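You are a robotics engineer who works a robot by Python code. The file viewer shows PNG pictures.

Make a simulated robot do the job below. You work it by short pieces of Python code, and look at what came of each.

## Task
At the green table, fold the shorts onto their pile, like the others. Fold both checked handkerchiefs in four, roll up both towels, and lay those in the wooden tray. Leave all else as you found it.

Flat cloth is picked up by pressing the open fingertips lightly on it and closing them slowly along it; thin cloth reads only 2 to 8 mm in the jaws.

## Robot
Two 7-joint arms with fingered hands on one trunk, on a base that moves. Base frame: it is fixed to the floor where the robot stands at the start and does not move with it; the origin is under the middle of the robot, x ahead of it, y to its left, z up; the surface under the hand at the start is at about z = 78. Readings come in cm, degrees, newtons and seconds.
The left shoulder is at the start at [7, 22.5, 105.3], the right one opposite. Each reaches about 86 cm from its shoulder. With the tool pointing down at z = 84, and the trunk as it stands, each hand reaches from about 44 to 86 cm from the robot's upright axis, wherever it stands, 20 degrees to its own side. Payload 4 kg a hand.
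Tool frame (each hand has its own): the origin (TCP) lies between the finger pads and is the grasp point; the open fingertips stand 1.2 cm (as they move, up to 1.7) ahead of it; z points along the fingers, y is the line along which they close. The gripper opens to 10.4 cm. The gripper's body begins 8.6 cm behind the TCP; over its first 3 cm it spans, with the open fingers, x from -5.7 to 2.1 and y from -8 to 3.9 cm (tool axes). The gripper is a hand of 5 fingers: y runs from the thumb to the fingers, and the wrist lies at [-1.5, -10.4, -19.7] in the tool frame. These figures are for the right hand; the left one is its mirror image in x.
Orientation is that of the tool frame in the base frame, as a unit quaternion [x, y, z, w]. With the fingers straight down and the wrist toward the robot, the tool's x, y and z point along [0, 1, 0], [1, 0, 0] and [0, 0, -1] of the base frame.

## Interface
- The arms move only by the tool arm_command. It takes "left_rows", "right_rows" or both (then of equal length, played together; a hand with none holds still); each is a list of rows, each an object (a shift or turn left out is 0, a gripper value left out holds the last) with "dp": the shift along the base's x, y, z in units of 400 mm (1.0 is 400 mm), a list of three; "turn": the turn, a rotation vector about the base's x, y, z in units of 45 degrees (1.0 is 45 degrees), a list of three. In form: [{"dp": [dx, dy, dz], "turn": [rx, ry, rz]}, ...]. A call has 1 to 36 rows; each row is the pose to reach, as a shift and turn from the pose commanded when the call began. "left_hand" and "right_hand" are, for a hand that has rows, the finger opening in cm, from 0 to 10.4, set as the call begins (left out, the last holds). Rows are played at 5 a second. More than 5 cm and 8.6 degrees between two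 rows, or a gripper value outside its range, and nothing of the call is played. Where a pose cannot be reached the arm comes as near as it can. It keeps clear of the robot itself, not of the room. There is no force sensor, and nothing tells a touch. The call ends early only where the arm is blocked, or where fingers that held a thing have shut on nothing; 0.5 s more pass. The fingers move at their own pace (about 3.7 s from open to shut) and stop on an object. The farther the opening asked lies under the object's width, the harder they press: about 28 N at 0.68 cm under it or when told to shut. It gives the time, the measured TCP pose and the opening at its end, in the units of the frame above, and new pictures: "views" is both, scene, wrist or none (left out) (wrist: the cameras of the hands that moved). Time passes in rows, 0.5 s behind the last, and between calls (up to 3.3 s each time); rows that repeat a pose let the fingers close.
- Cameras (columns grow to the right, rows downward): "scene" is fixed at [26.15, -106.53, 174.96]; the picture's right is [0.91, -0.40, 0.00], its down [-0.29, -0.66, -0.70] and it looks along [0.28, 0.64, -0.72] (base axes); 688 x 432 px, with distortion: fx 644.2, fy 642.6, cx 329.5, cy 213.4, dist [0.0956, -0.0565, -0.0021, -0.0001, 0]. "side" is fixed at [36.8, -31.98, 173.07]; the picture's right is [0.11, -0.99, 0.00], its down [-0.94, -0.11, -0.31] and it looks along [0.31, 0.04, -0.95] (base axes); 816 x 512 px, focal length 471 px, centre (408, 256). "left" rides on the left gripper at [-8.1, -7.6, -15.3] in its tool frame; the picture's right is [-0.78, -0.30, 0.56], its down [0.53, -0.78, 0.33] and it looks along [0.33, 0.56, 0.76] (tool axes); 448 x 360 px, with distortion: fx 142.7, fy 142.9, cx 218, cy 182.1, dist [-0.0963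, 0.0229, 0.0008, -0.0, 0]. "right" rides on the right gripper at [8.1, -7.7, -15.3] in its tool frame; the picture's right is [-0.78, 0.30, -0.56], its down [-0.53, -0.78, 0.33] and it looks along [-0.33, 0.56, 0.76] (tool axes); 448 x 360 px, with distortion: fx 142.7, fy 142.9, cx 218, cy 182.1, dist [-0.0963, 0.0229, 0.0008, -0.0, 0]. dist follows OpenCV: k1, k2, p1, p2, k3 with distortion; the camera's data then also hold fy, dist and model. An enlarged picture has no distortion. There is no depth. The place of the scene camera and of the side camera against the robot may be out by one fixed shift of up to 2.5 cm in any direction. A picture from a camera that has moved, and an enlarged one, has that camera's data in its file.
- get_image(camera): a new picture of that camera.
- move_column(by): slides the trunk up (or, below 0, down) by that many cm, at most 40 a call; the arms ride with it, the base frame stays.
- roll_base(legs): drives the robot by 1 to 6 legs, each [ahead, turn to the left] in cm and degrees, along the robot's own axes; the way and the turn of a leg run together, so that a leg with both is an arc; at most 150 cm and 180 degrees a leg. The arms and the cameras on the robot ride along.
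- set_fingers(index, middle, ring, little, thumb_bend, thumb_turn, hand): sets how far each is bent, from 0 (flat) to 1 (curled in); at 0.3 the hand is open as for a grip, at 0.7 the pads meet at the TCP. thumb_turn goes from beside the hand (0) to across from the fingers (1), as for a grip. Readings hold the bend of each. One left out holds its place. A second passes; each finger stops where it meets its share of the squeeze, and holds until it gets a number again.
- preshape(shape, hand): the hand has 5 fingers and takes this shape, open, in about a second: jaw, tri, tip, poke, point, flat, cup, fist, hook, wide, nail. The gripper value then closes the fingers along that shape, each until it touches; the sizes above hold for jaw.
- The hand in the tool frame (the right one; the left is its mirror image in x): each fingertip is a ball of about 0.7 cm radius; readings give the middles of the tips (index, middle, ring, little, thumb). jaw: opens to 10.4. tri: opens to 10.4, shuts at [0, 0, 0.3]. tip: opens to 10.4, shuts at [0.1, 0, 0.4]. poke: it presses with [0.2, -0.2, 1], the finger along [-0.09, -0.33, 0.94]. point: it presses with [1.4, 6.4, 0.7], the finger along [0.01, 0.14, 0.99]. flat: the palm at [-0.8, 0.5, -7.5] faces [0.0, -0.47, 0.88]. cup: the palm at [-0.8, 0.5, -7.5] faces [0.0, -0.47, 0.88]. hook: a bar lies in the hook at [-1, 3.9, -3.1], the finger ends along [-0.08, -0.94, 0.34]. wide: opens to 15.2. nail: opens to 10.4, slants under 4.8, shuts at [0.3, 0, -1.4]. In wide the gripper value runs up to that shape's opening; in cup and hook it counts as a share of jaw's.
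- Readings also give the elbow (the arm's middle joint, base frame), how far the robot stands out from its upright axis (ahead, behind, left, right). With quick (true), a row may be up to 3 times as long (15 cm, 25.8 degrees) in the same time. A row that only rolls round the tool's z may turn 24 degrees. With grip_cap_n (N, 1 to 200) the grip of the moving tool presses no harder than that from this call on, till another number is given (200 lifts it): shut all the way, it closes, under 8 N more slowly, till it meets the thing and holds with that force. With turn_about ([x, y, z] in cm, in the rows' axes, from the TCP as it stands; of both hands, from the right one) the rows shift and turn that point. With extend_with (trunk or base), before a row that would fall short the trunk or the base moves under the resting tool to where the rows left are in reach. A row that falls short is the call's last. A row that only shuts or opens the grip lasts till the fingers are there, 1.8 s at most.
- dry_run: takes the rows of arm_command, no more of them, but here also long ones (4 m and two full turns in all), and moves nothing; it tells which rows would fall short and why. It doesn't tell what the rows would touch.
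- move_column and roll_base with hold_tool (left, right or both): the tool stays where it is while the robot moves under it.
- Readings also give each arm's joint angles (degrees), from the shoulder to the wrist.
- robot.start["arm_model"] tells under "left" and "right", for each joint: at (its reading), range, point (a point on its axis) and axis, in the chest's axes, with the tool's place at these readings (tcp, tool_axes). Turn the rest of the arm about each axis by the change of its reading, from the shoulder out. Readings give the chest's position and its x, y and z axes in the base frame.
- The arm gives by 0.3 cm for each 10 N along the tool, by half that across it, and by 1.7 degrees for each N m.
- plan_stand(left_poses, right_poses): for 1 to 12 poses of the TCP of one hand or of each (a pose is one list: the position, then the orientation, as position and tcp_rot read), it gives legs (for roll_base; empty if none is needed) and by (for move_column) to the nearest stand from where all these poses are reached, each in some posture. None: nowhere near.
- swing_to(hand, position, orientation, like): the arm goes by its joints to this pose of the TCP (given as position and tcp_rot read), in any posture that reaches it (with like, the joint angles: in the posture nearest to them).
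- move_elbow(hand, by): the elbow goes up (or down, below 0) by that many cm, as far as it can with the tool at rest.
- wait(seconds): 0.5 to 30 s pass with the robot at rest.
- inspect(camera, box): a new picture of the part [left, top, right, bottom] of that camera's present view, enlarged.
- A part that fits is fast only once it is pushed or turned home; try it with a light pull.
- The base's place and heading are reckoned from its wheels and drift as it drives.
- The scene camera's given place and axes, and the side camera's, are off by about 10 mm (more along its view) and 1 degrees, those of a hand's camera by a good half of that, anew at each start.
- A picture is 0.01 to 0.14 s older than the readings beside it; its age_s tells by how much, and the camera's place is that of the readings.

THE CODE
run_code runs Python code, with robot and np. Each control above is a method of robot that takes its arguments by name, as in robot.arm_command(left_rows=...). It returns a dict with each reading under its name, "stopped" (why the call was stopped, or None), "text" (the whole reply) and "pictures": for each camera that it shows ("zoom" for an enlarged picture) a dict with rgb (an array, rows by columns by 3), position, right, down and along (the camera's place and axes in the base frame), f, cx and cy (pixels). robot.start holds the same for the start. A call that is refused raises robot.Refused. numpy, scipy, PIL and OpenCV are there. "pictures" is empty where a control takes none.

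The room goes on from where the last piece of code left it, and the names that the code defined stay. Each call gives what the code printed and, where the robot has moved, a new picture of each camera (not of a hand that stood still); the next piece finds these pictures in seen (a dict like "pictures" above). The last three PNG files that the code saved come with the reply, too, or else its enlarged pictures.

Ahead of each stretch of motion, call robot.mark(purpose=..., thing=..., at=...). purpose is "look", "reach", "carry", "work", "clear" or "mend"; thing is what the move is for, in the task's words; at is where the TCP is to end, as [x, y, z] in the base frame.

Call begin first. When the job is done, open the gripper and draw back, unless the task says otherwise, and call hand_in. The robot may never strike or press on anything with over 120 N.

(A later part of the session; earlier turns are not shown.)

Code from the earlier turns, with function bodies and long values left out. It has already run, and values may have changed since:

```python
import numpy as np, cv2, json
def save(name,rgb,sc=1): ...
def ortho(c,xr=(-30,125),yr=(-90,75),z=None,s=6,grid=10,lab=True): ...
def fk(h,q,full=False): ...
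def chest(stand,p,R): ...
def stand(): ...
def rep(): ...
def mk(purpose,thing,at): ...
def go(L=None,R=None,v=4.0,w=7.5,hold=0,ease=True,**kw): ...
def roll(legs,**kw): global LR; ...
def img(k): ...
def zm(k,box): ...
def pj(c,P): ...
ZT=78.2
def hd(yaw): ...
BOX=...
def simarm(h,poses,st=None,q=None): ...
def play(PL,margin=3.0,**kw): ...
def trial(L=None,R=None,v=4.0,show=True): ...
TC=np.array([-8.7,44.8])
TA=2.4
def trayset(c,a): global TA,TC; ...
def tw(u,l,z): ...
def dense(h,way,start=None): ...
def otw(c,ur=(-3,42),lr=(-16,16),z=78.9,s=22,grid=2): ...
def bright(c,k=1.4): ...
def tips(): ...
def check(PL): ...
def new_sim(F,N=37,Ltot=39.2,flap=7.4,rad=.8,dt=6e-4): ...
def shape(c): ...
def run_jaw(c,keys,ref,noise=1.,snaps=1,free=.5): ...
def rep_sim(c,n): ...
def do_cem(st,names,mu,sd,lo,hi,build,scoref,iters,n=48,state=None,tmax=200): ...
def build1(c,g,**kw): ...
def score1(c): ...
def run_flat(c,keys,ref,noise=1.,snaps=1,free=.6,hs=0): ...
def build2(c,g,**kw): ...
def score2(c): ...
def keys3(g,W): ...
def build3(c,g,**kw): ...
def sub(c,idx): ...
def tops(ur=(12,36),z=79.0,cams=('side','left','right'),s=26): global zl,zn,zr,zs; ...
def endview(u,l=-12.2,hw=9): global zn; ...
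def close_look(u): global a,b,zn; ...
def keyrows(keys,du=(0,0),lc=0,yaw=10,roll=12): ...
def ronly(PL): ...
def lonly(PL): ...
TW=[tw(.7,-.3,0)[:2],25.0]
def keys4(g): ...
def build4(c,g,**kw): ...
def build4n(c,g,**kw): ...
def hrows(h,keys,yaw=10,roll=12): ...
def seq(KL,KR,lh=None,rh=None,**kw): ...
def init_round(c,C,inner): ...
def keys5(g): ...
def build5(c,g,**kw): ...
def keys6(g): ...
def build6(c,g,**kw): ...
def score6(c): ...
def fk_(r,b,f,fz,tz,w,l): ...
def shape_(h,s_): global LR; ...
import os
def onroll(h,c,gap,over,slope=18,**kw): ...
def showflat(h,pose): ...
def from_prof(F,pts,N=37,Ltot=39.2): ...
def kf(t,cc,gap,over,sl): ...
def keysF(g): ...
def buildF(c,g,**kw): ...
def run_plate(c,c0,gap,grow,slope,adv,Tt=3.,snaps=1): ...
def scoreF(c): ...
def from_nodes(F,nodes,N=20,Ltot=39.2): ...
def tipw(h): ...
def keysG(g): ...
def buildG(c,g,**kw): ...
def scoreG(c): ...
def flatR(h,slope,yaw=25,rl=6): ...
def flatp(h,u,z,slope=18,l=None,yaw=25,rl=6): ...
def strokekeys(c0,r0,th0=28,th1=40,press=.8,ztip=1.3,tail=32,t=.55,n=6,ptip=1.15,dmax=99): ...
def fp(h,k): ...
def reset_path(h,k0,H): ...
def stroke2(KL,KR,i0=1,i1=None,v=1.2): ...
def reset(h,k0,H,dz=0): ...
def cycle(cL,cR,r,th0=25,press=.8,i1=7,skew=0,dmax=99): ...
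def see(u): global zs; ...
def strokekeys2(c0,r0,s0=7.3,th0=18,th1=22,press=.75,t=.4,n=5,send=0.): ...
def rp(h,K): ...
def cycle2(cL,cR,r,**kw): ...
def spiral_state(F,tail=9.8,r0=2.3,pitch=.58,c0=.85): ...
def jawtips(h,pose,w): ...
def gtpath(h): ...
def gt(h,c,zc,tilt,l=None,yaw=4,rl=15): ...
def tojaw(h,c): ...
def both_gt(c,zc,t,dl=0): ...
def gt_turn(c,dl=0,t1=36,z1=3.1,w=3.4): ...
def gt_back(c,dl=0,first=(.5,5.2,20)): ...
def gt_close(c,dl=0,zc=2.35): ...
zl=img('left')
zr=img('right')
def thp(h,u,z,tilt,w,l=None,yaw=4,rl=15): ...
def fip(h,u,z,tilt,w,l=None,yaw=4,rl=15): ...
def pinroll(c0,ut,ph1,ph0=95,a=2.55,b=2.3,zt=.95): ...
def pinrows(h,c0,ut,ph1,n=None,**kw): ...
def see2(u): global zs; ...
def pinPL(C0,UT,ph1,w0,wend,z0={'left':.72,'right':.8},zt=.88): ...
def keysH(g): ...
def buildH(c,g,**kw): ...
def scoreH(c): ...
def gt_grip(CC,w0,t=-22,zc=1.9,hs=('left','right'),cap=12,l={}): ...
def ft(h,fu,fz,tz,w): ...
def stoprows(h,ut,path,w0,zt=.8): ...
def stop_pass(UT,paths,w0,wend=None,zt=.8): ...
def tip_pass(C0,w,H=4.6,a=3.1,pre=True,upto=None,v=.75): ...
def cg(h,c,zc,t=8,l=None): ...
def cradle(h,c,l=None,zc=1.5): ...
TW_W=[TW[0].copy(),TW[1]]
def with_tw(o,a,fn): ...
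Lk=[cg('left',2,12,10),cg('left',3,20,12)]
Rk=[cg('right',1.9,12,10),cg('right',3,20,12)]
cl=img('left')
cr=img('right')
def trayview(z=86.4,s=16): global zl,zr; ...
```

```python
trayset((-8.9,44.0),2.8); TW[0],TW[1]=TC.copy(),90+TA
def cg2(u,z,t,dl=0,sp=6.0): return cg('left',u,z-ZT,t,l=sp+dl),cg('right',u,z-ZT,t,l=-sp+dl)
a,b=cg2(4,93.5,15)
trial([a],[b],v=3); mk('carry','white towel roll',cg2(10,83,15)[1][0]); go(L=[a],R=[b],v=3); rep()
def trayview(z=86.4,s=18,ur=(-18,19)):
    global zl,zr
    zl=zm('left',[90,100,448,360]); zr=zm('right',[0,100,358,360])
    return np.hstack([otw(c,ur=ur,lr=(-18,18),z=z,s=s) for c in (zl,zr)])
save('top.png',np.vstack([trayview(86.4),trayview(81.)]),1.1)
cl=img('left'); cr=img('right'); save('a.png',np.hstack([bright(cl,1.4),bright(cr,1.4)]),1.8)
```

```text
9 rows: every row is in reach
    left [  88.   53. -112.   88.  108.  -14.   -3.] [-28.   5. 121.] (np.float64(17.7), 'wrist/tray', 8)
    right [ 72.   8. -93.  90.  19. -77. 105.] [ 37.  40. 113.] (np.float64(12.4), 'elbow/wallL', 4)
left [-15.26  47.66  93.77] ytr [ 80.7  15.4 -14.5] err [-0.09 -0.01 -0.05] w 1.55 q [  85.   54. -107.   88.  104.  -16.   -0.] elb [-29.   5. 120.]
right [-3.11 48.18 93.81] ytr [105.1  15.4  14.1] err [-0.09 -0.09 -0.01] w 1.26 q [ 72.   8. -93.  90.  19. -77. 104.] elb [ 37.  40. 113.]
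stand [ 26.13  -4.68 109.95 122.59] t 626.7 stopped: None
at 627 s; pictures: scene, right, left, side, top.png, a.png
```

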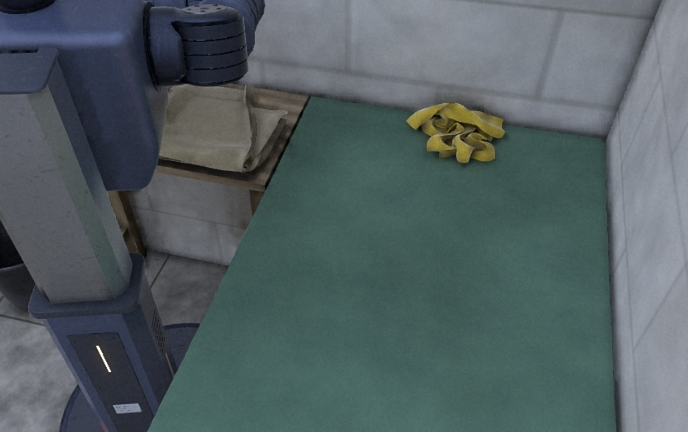

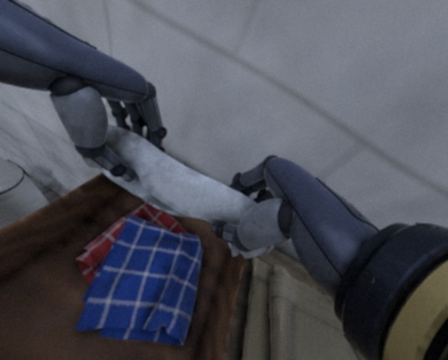

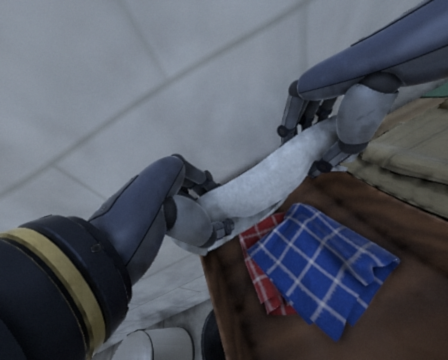

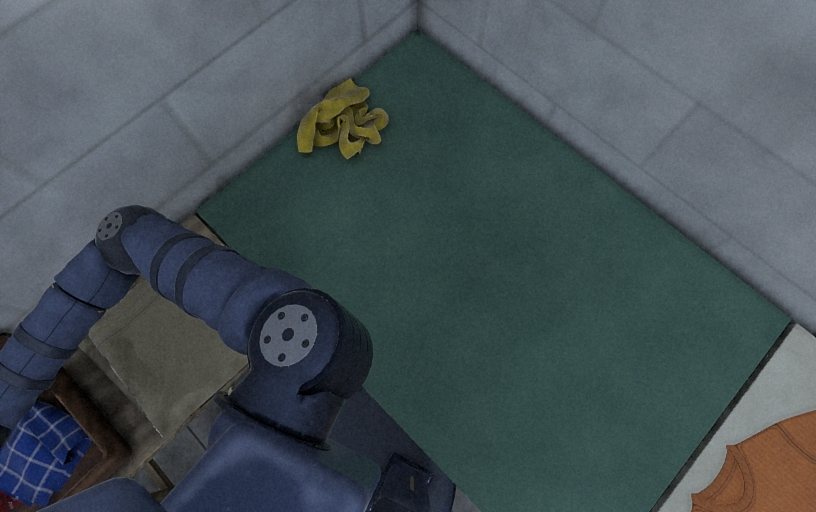

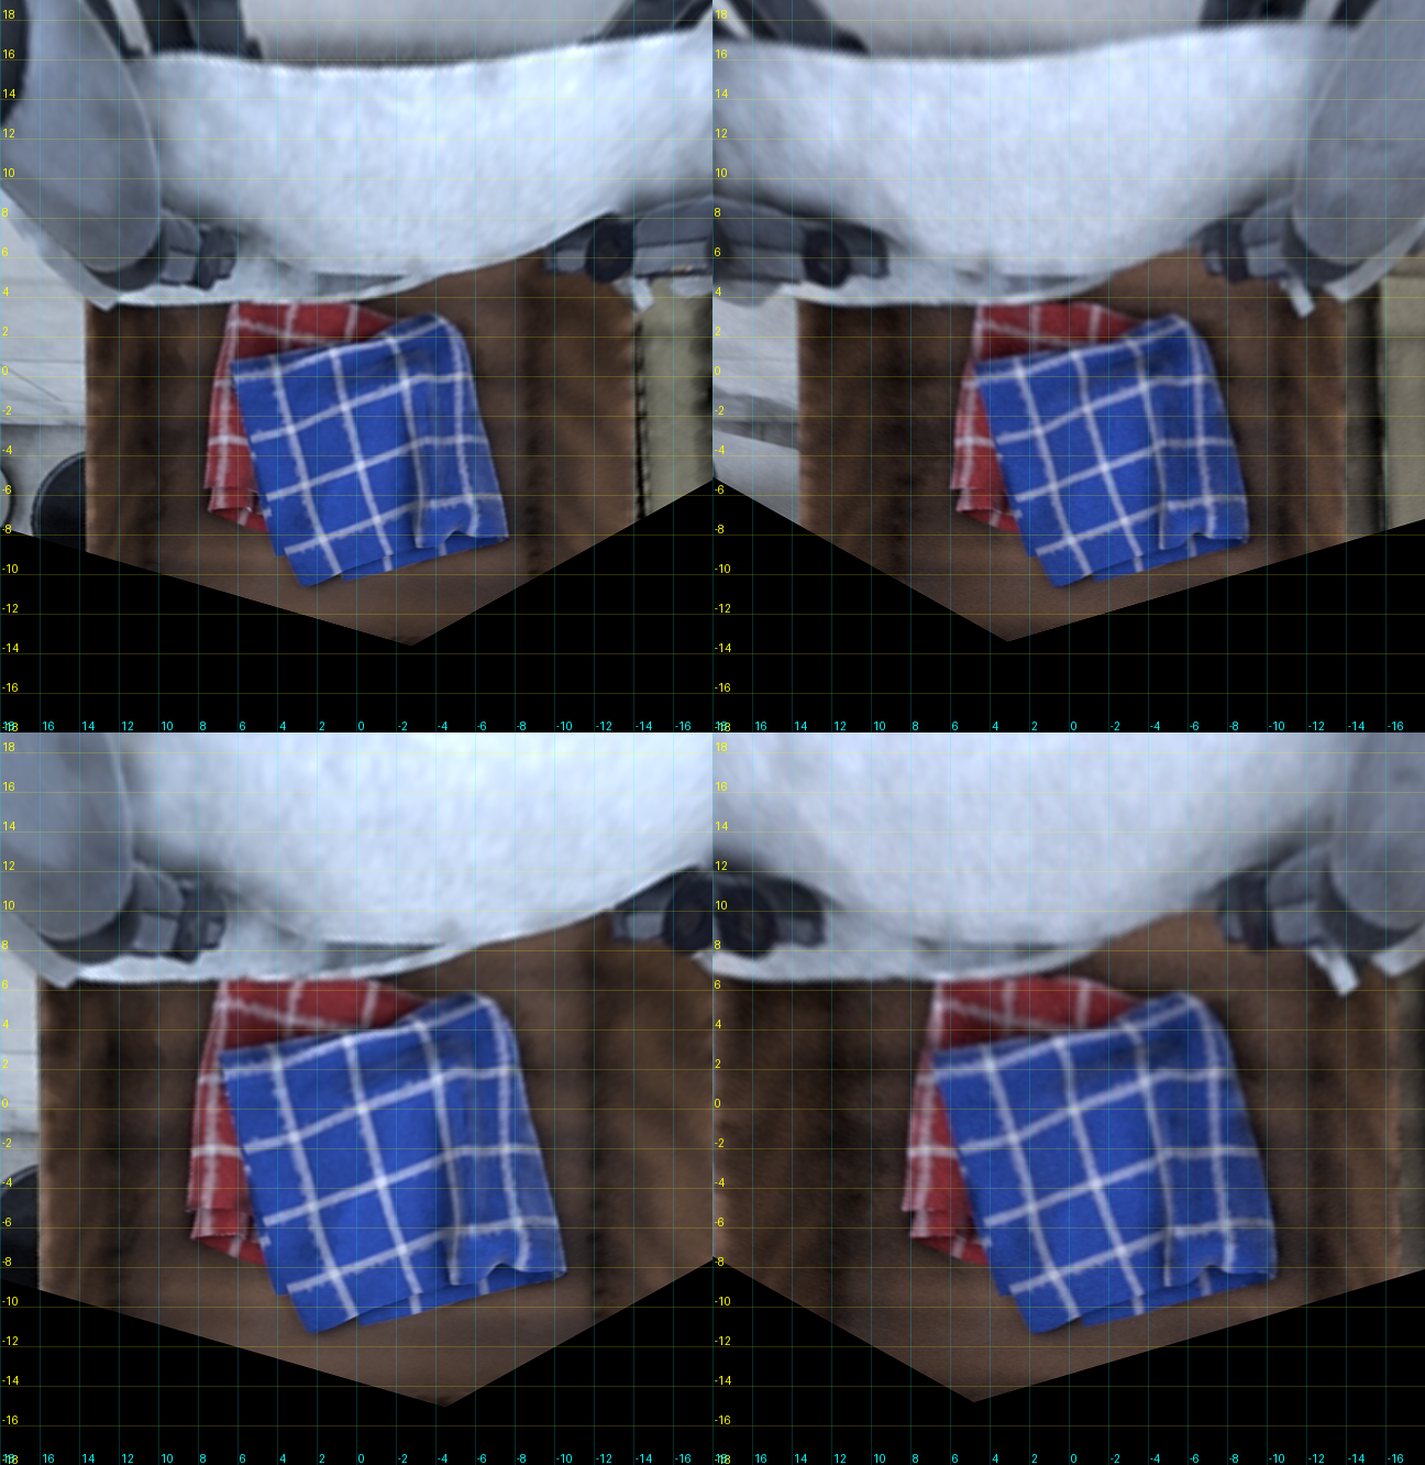

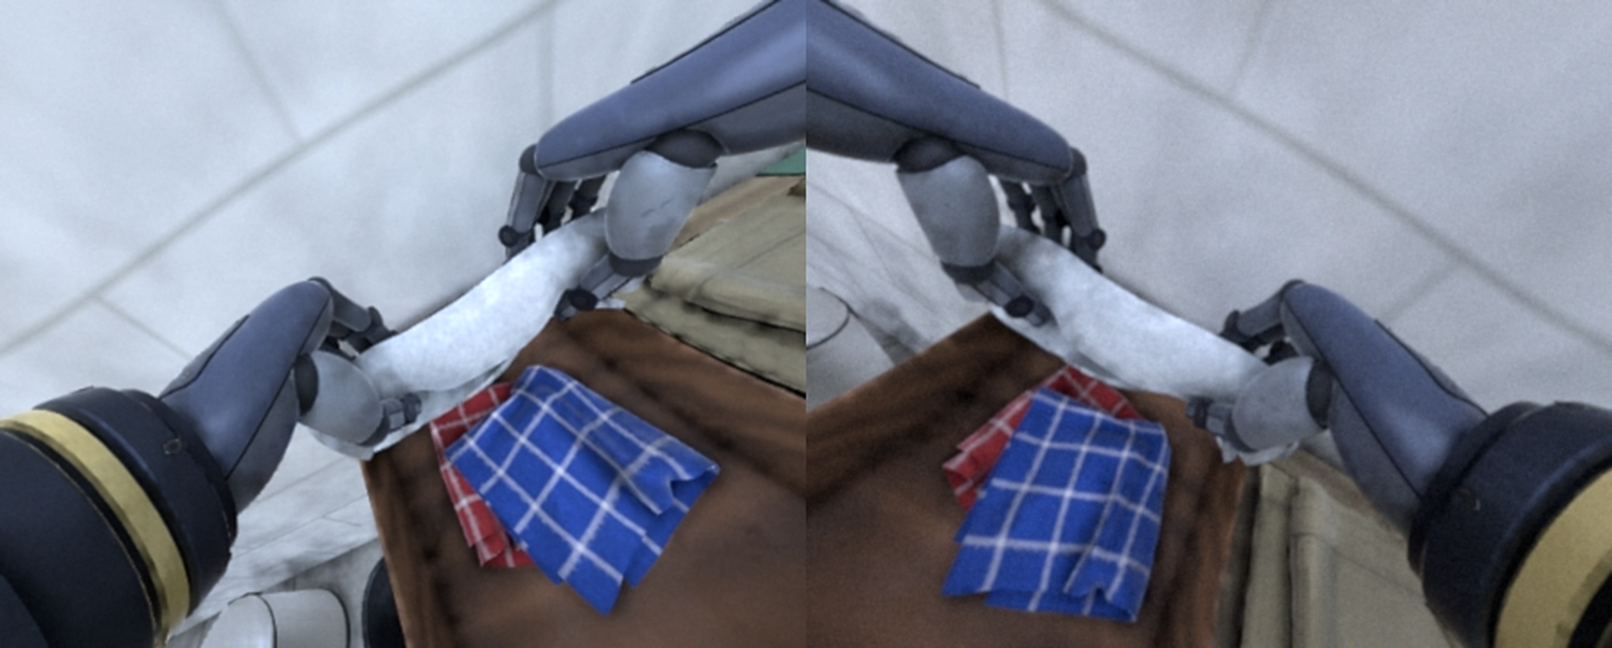

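```python
ks=[cg2(7.5,89.5,15,-.15,5.75),cg2(9.0,84.6,15,-.15,5.75)]
BOX0=dict(BOX); 
trial([k[0] for k in ks],[k[1] for k in ks],v=1.5)
go(L=[k[0] for k in ks],R=[k[1] for k in ks],v=[2,1.1]); rep()
def handpics(k=1.5):
    a=zm('left',[130,70,448,360]); b=zm('right',[0,70,318,360]); save('a.png',np.hstack([bright(a,k),bright(b,k)]),1.8)
handpics()
```

```text
8 rows: every row is in reach
    left [ 67.  41. -92.  66. 116. -18. -24.] [-25.  10. 112.] (np.float64(8.8), 'wrist/tray', 7)
    right [ 66.   5. -96.  72.  13. -61. 105.] [ 36.  38. 109.] (np.float64(8.8), 'wrist/tray', 7)
left [-15.06  52.7   84.99] ytr [ 80.7  15.5 -14.5] err [-0.04  0.01  0.07] w 1.55 q [ 66.  41. -91.  66. 115. -18. -24.] elb [-25.  10. 112.]
right [-3.32 53.25 84.92] ytr [105.2  15.3  14.3] err [ 0.04 -0.02 -0.  ] w 1.19 q [ 66.   5. -96.  72.  12. -61. 105.] elb [ 36.  38. 109.]
stand [ 26.15  -4.66 109.95 122.68] t 629.9 stopped: None
at 630 s; pictures: scene, right, left, side, a.png
```

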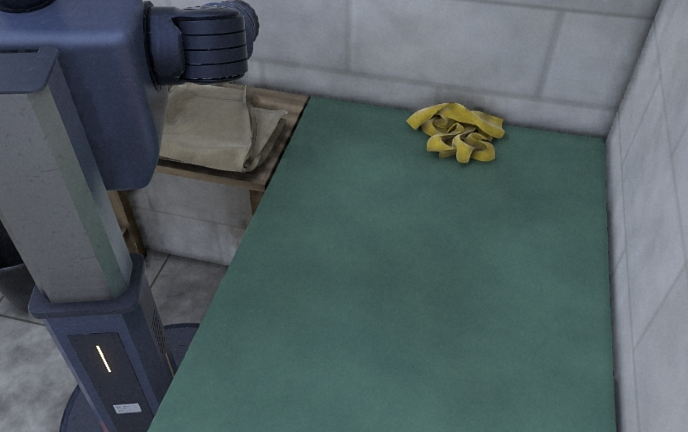

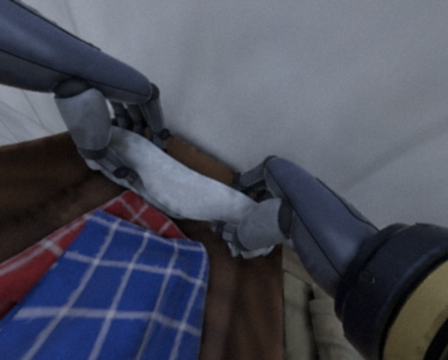

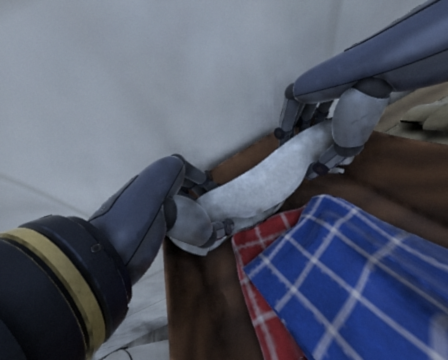

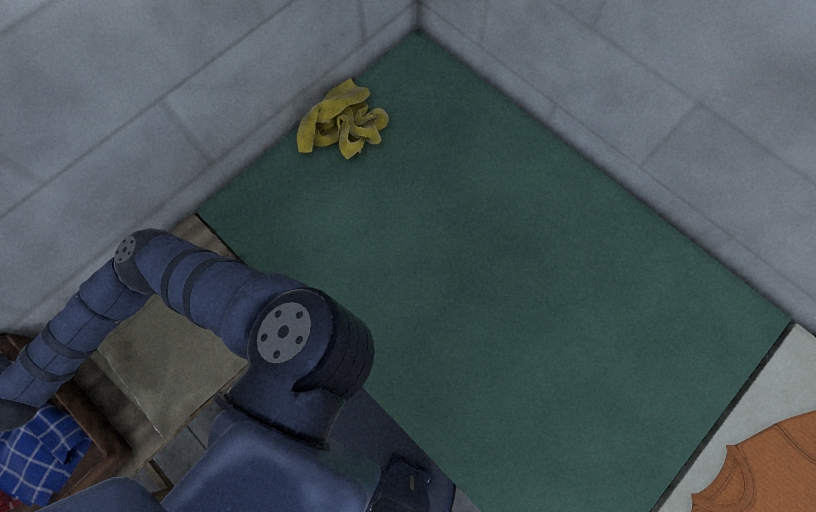

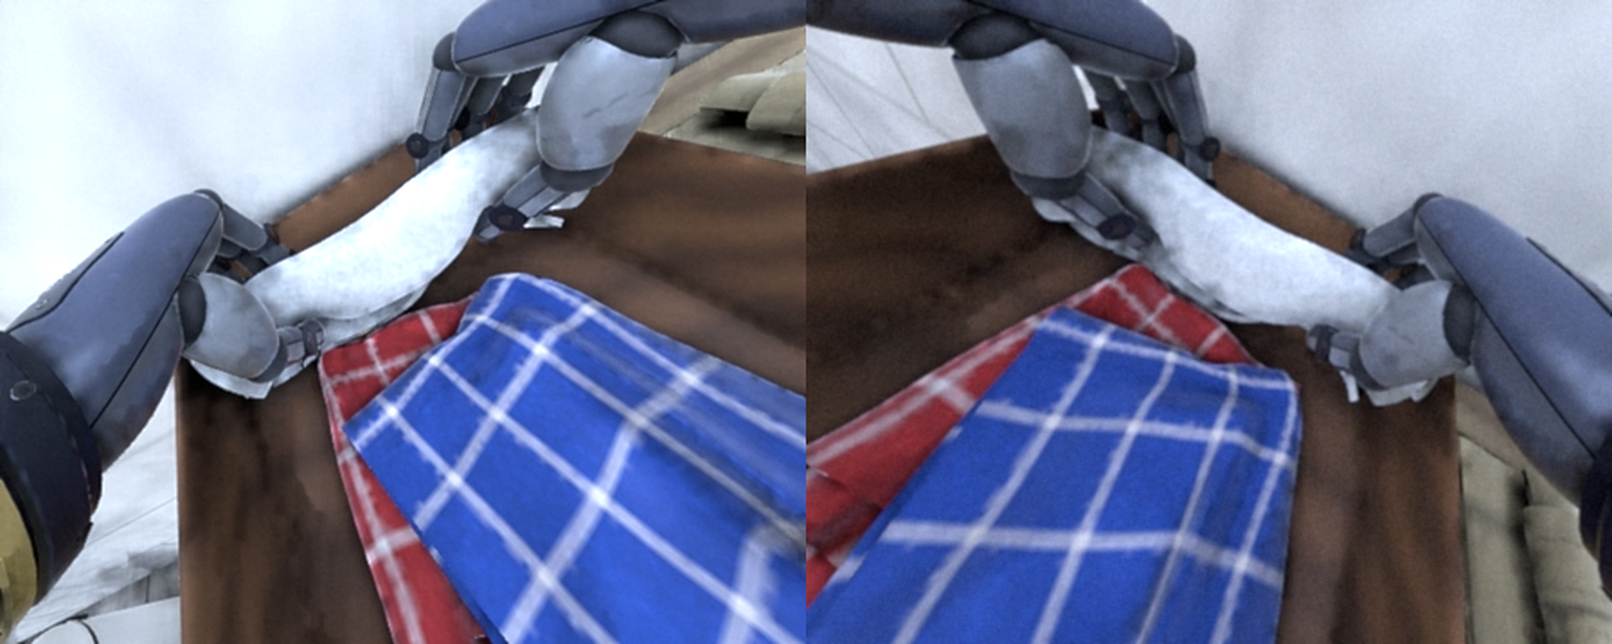

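```python
save('top.png',np.vstack([trayview(86.4,ur=(0,19),s=20),trayview(80.3,ur=(0,19),s=20)]),1.05)
print(tipw('left')+[0,0,ZT],tipw('right')+[0,0,ZT])
```

```text
[[10.21  4.76 85.14]
 [10.48  6.49 84.67]
 [10.3   8.08 84.44]
 [10.42 10.15 85.23]
 [ 6.95  5.88 84.13]] [[ 10.05  -5.11  84.98]
 [ 10.22  -6.77  84.52]
 [ 10.17  -8.61  84.32]
 [ 10.27 -10.28  85.15]
 [  7.05  -6.21  84.1 ]]
at 630 s; pictures: top.png
```

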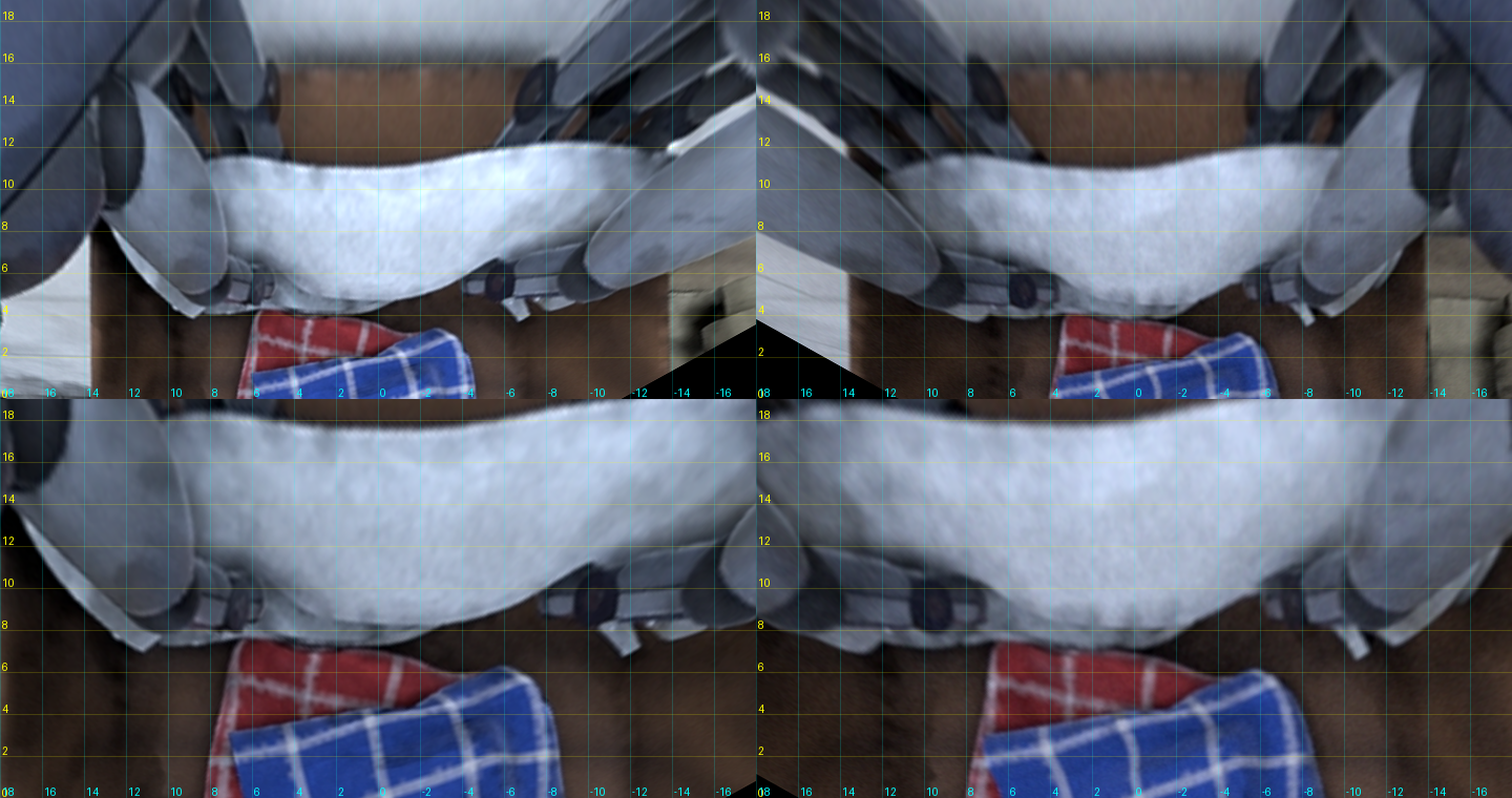

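```python
ks=[cg2(10.2,82.9,15,-.1,5.75),cg2(11.4,81.6,15,-.1,5.75)]
go(L=[k[0] for k in ks],R=[k[1] for k in ks],v=.7); rep(); handpics(); os.replace('a.png','b.png')
rows=[cg2(np.interp(r,[0,4,8,11,14],[11.4,10.9,10.1,9.2,7.5]),np.interp(r,[0,3,8,11,14],[81.6,81.7,83.2,86.2,91]),15,-.1,5.75) for r in range(1,15)]
mk('clear','white towel roll',rows[-1][1][0])
play({'left':[k[0] for k in rows],'right':[k[1] for k in rows]},lh=7.5,rh=7.5,grip_cap_n=200); rep(); handpics()
save('top.png',trayview(82.5,ur=(-6,19),s=20),1.05)
```

```text
left [-15.22  55.02  82.03] ytr [ 80.7  15.6 -14.4] err [-0.03 -0.07  0.11] w 1.51 q [ 61.  34. -82.  54. 119. -22. -35.] elb [-22.  12. 109.]
right [-3.52 55.53 81.93] ytr [105.2  15.5  14.3] err [ 0.01 -0.13  0.01] w 1.15 q [ 64.   3. -97.  62.  12. -54. 105.] elb [ 35.  37. 108.]
stand [ 26.16  -4.71 109.95 122.6 ] t 631.9 stopped: None
left [-15.06  51.2   91.38] ytr [ 80.7  15.5 -14.4] err [-0.06  0.01  0.06] w 7.42 q [  79.   48. -101.   78.  109.  -18.   -8.] elb [-27.   8. 118.]
right [-3.31 51.79 91.33] ytr [105.2  15.3  14.3] err [0.02 0.03 0.01] w 7.81 q [ 71.   8. -94.  82.  18. -69. 103.] elb [ 37.  40. 112.]
stand [ 26.15  -4.64 109.95 122.56] t 635.4 stopped: None
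at 635 s; pictures: scene, right, left, side, b.png, a.png, top.png
```

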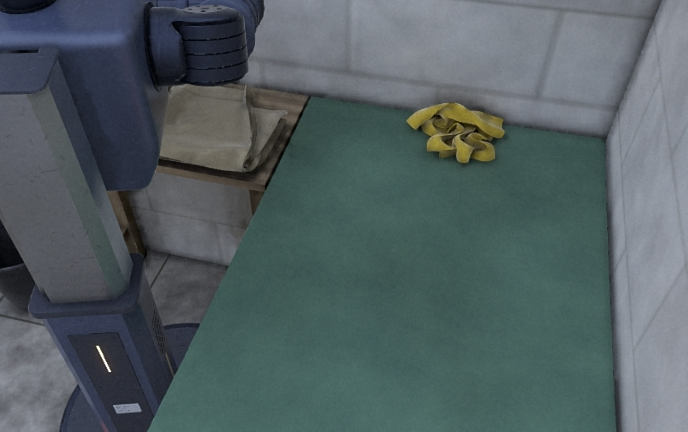

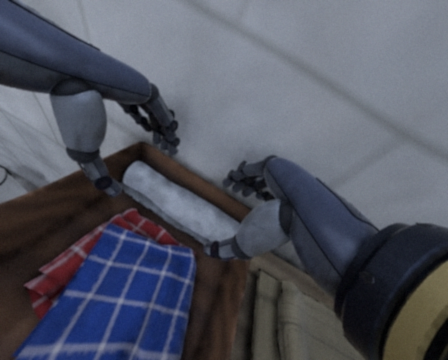

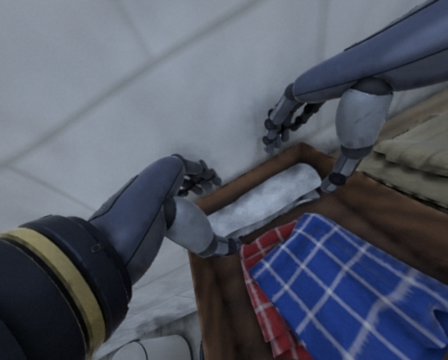

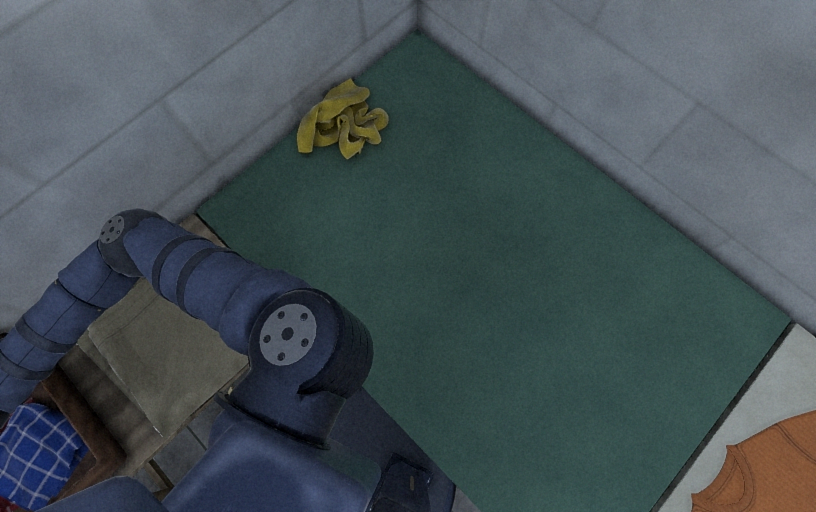

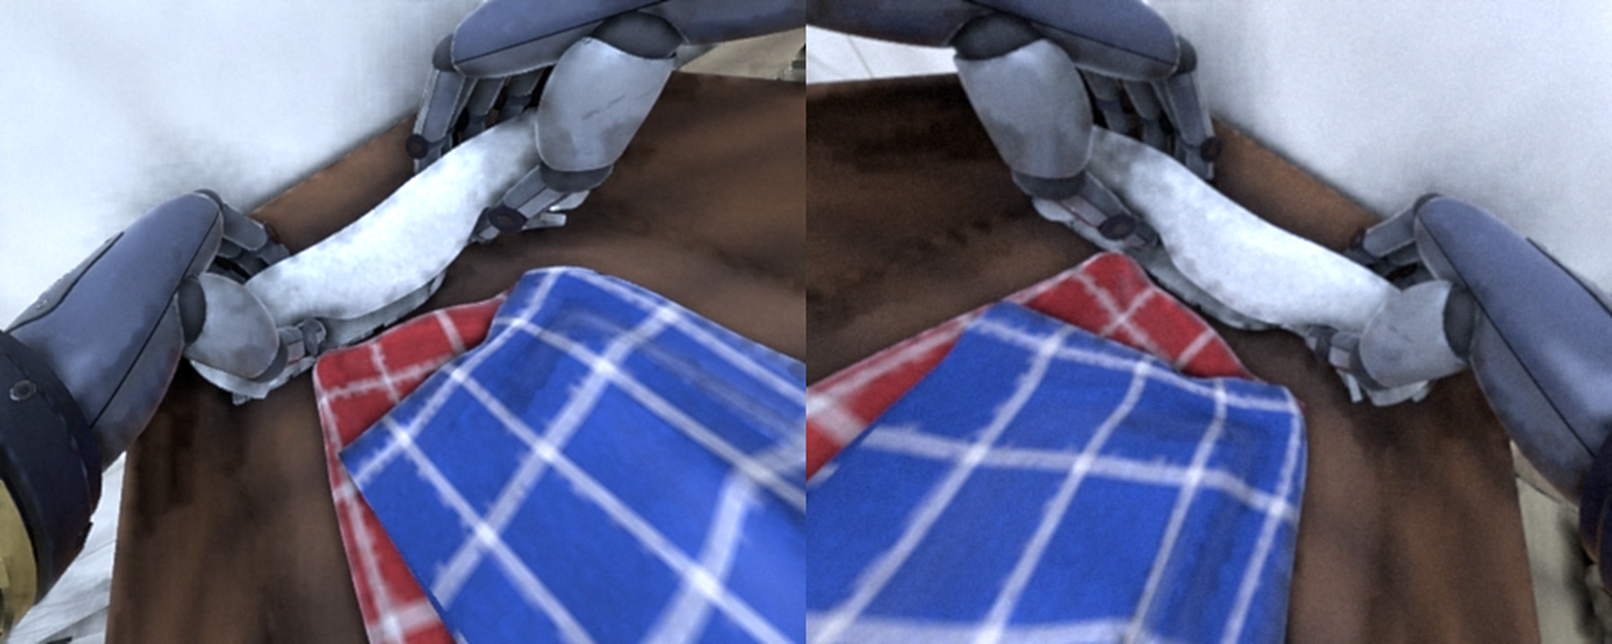

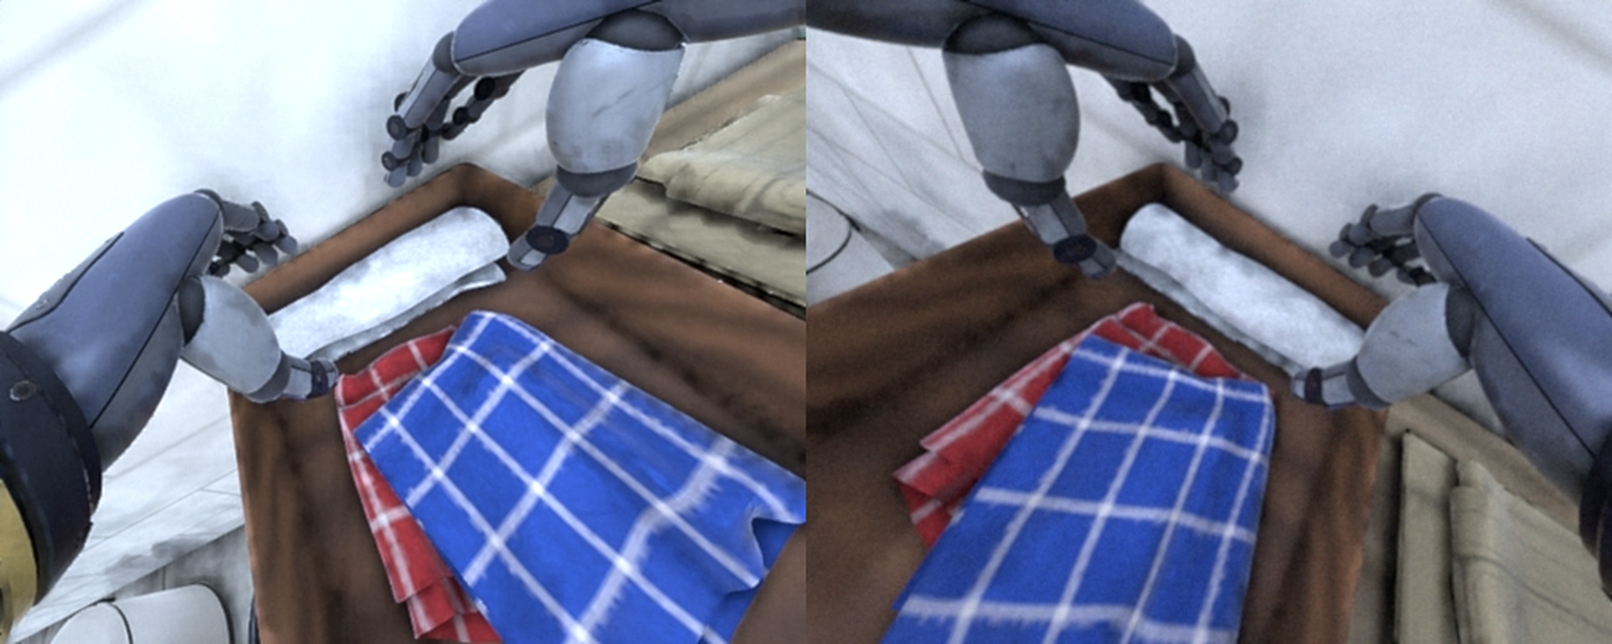

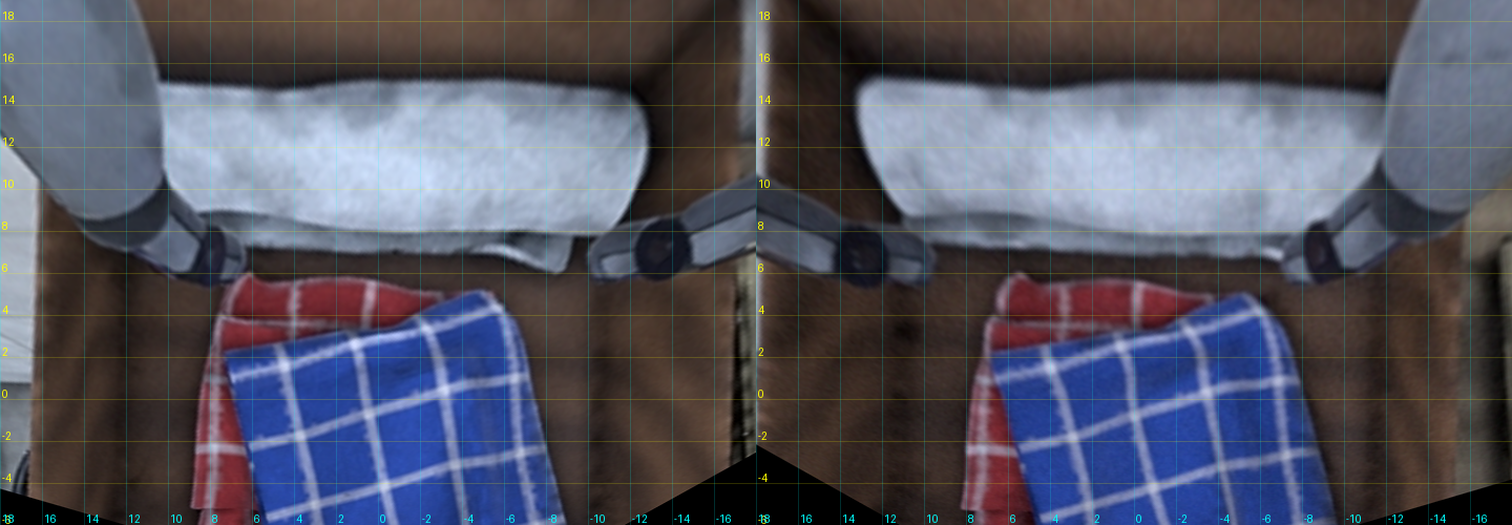

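```python
cl=img('left'); cr=img('right')
u1=pj(cl,tw(5,3,80.5)); u2=pj(cr,tw(5,3,80.5))
a=zm('left',[int(u1[0]-55),int(u1[1]-55),int(u1[0]+55),int(u1[1]+50)]); b=zm('right',[int(u2[0]-55),int(u2[1]-55),int(u2[0]+55),int(u2[1]+50)])
save('a.png',np.hstack([bright(a,1.5),bright(b,1.5)]),2)
save('top.png',trayview(80.5,ur=(-12,16),s=20),1.05)
```

```text
at 635 s; pictures: a.png, top.png
```

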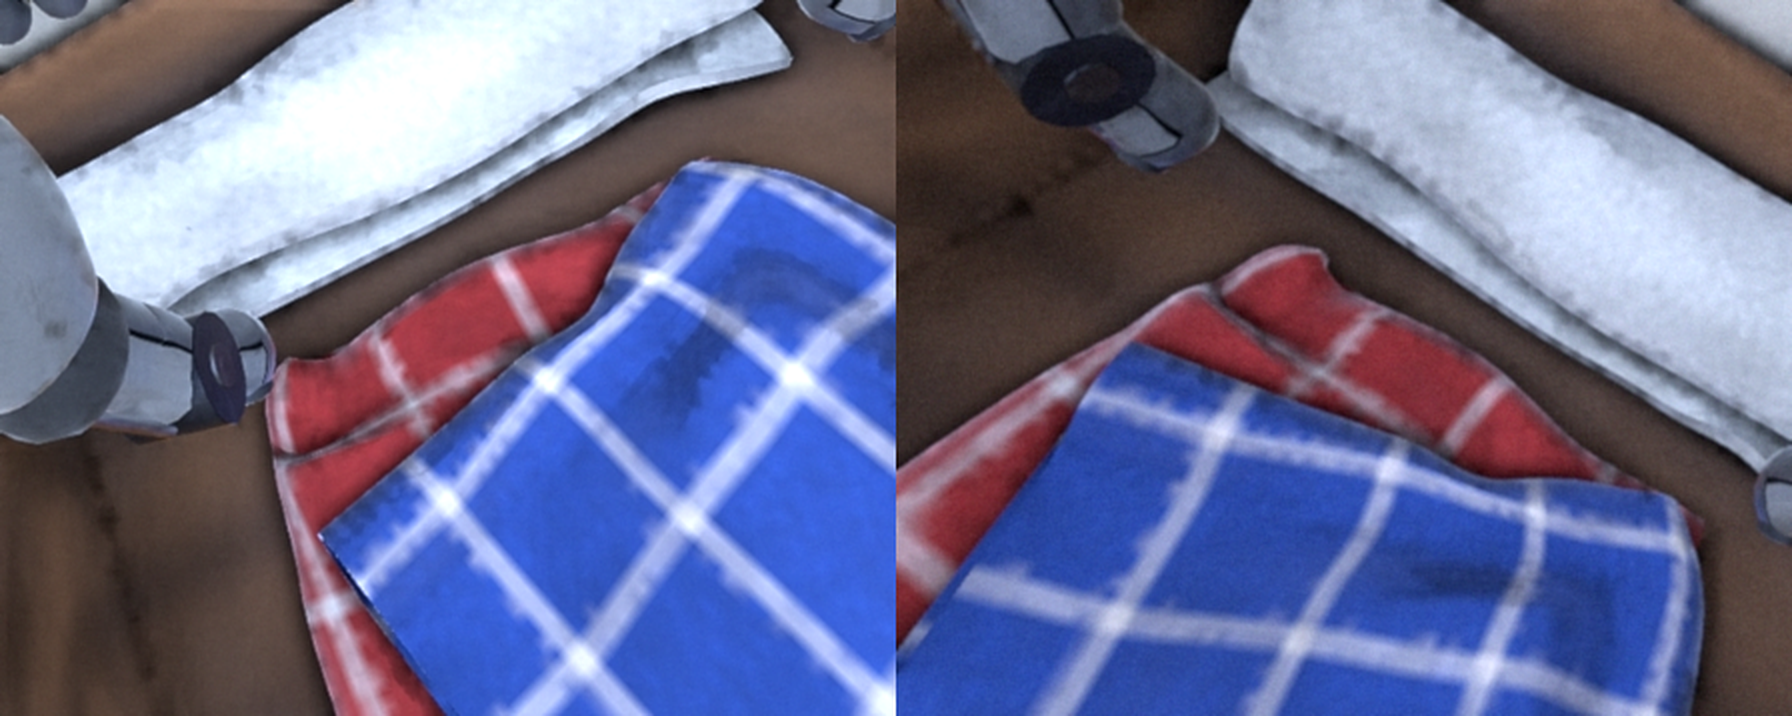

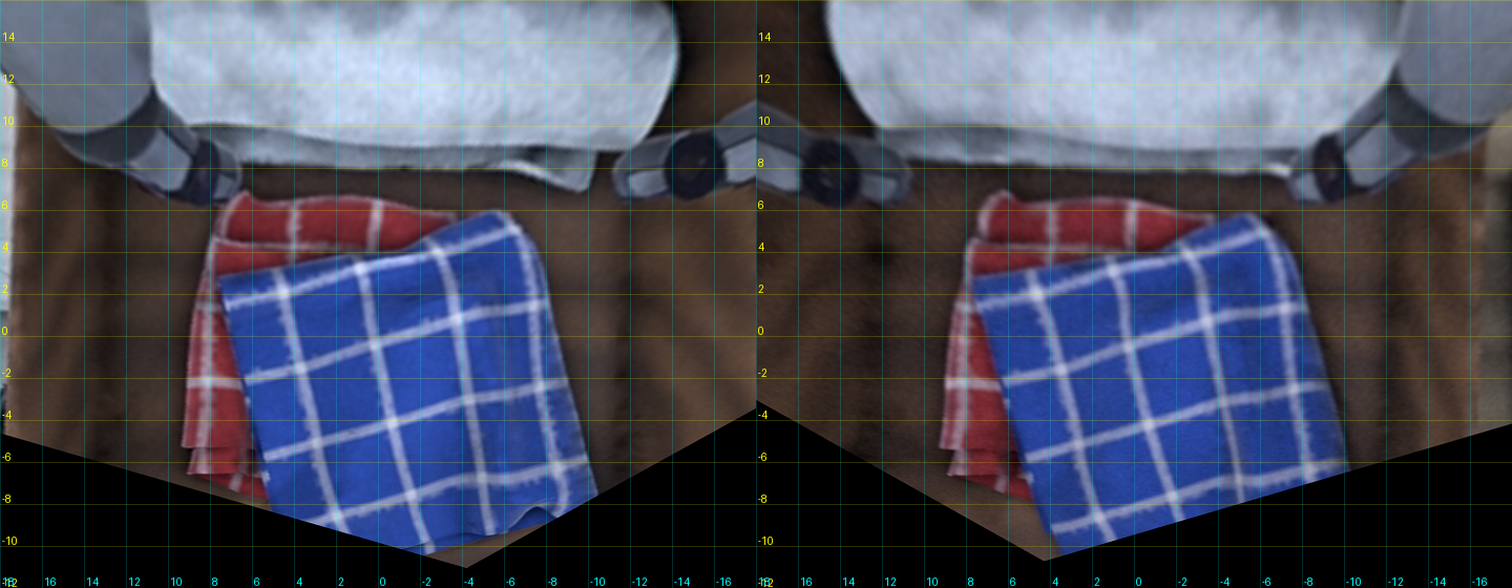

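```python
TRAYTW=[TW[0].copy(),TW[1]]; TW[0],TW[1]=TW_W[0].copy(),TW_W[1]
ys=zm('side',[285,68,400,170]); yc=zm('scene',[398,92,514,172])
save('a.png',bright(ys,1.7),2); save('b.png',bright(yc,1.5),1.9)
save('top.png',np.hstack([ortho(c,xr=(64,98),yr=(36,64),z=79.6,s=24,grid=2) for c in (ys,yc)]),1)
print(ys['rgb'].shape,yc['rgb'].shape)
```

```text
(512, 816, 3) (433, 688, 3)
at 635 s; pictures: a.png, b.png, top.png
```

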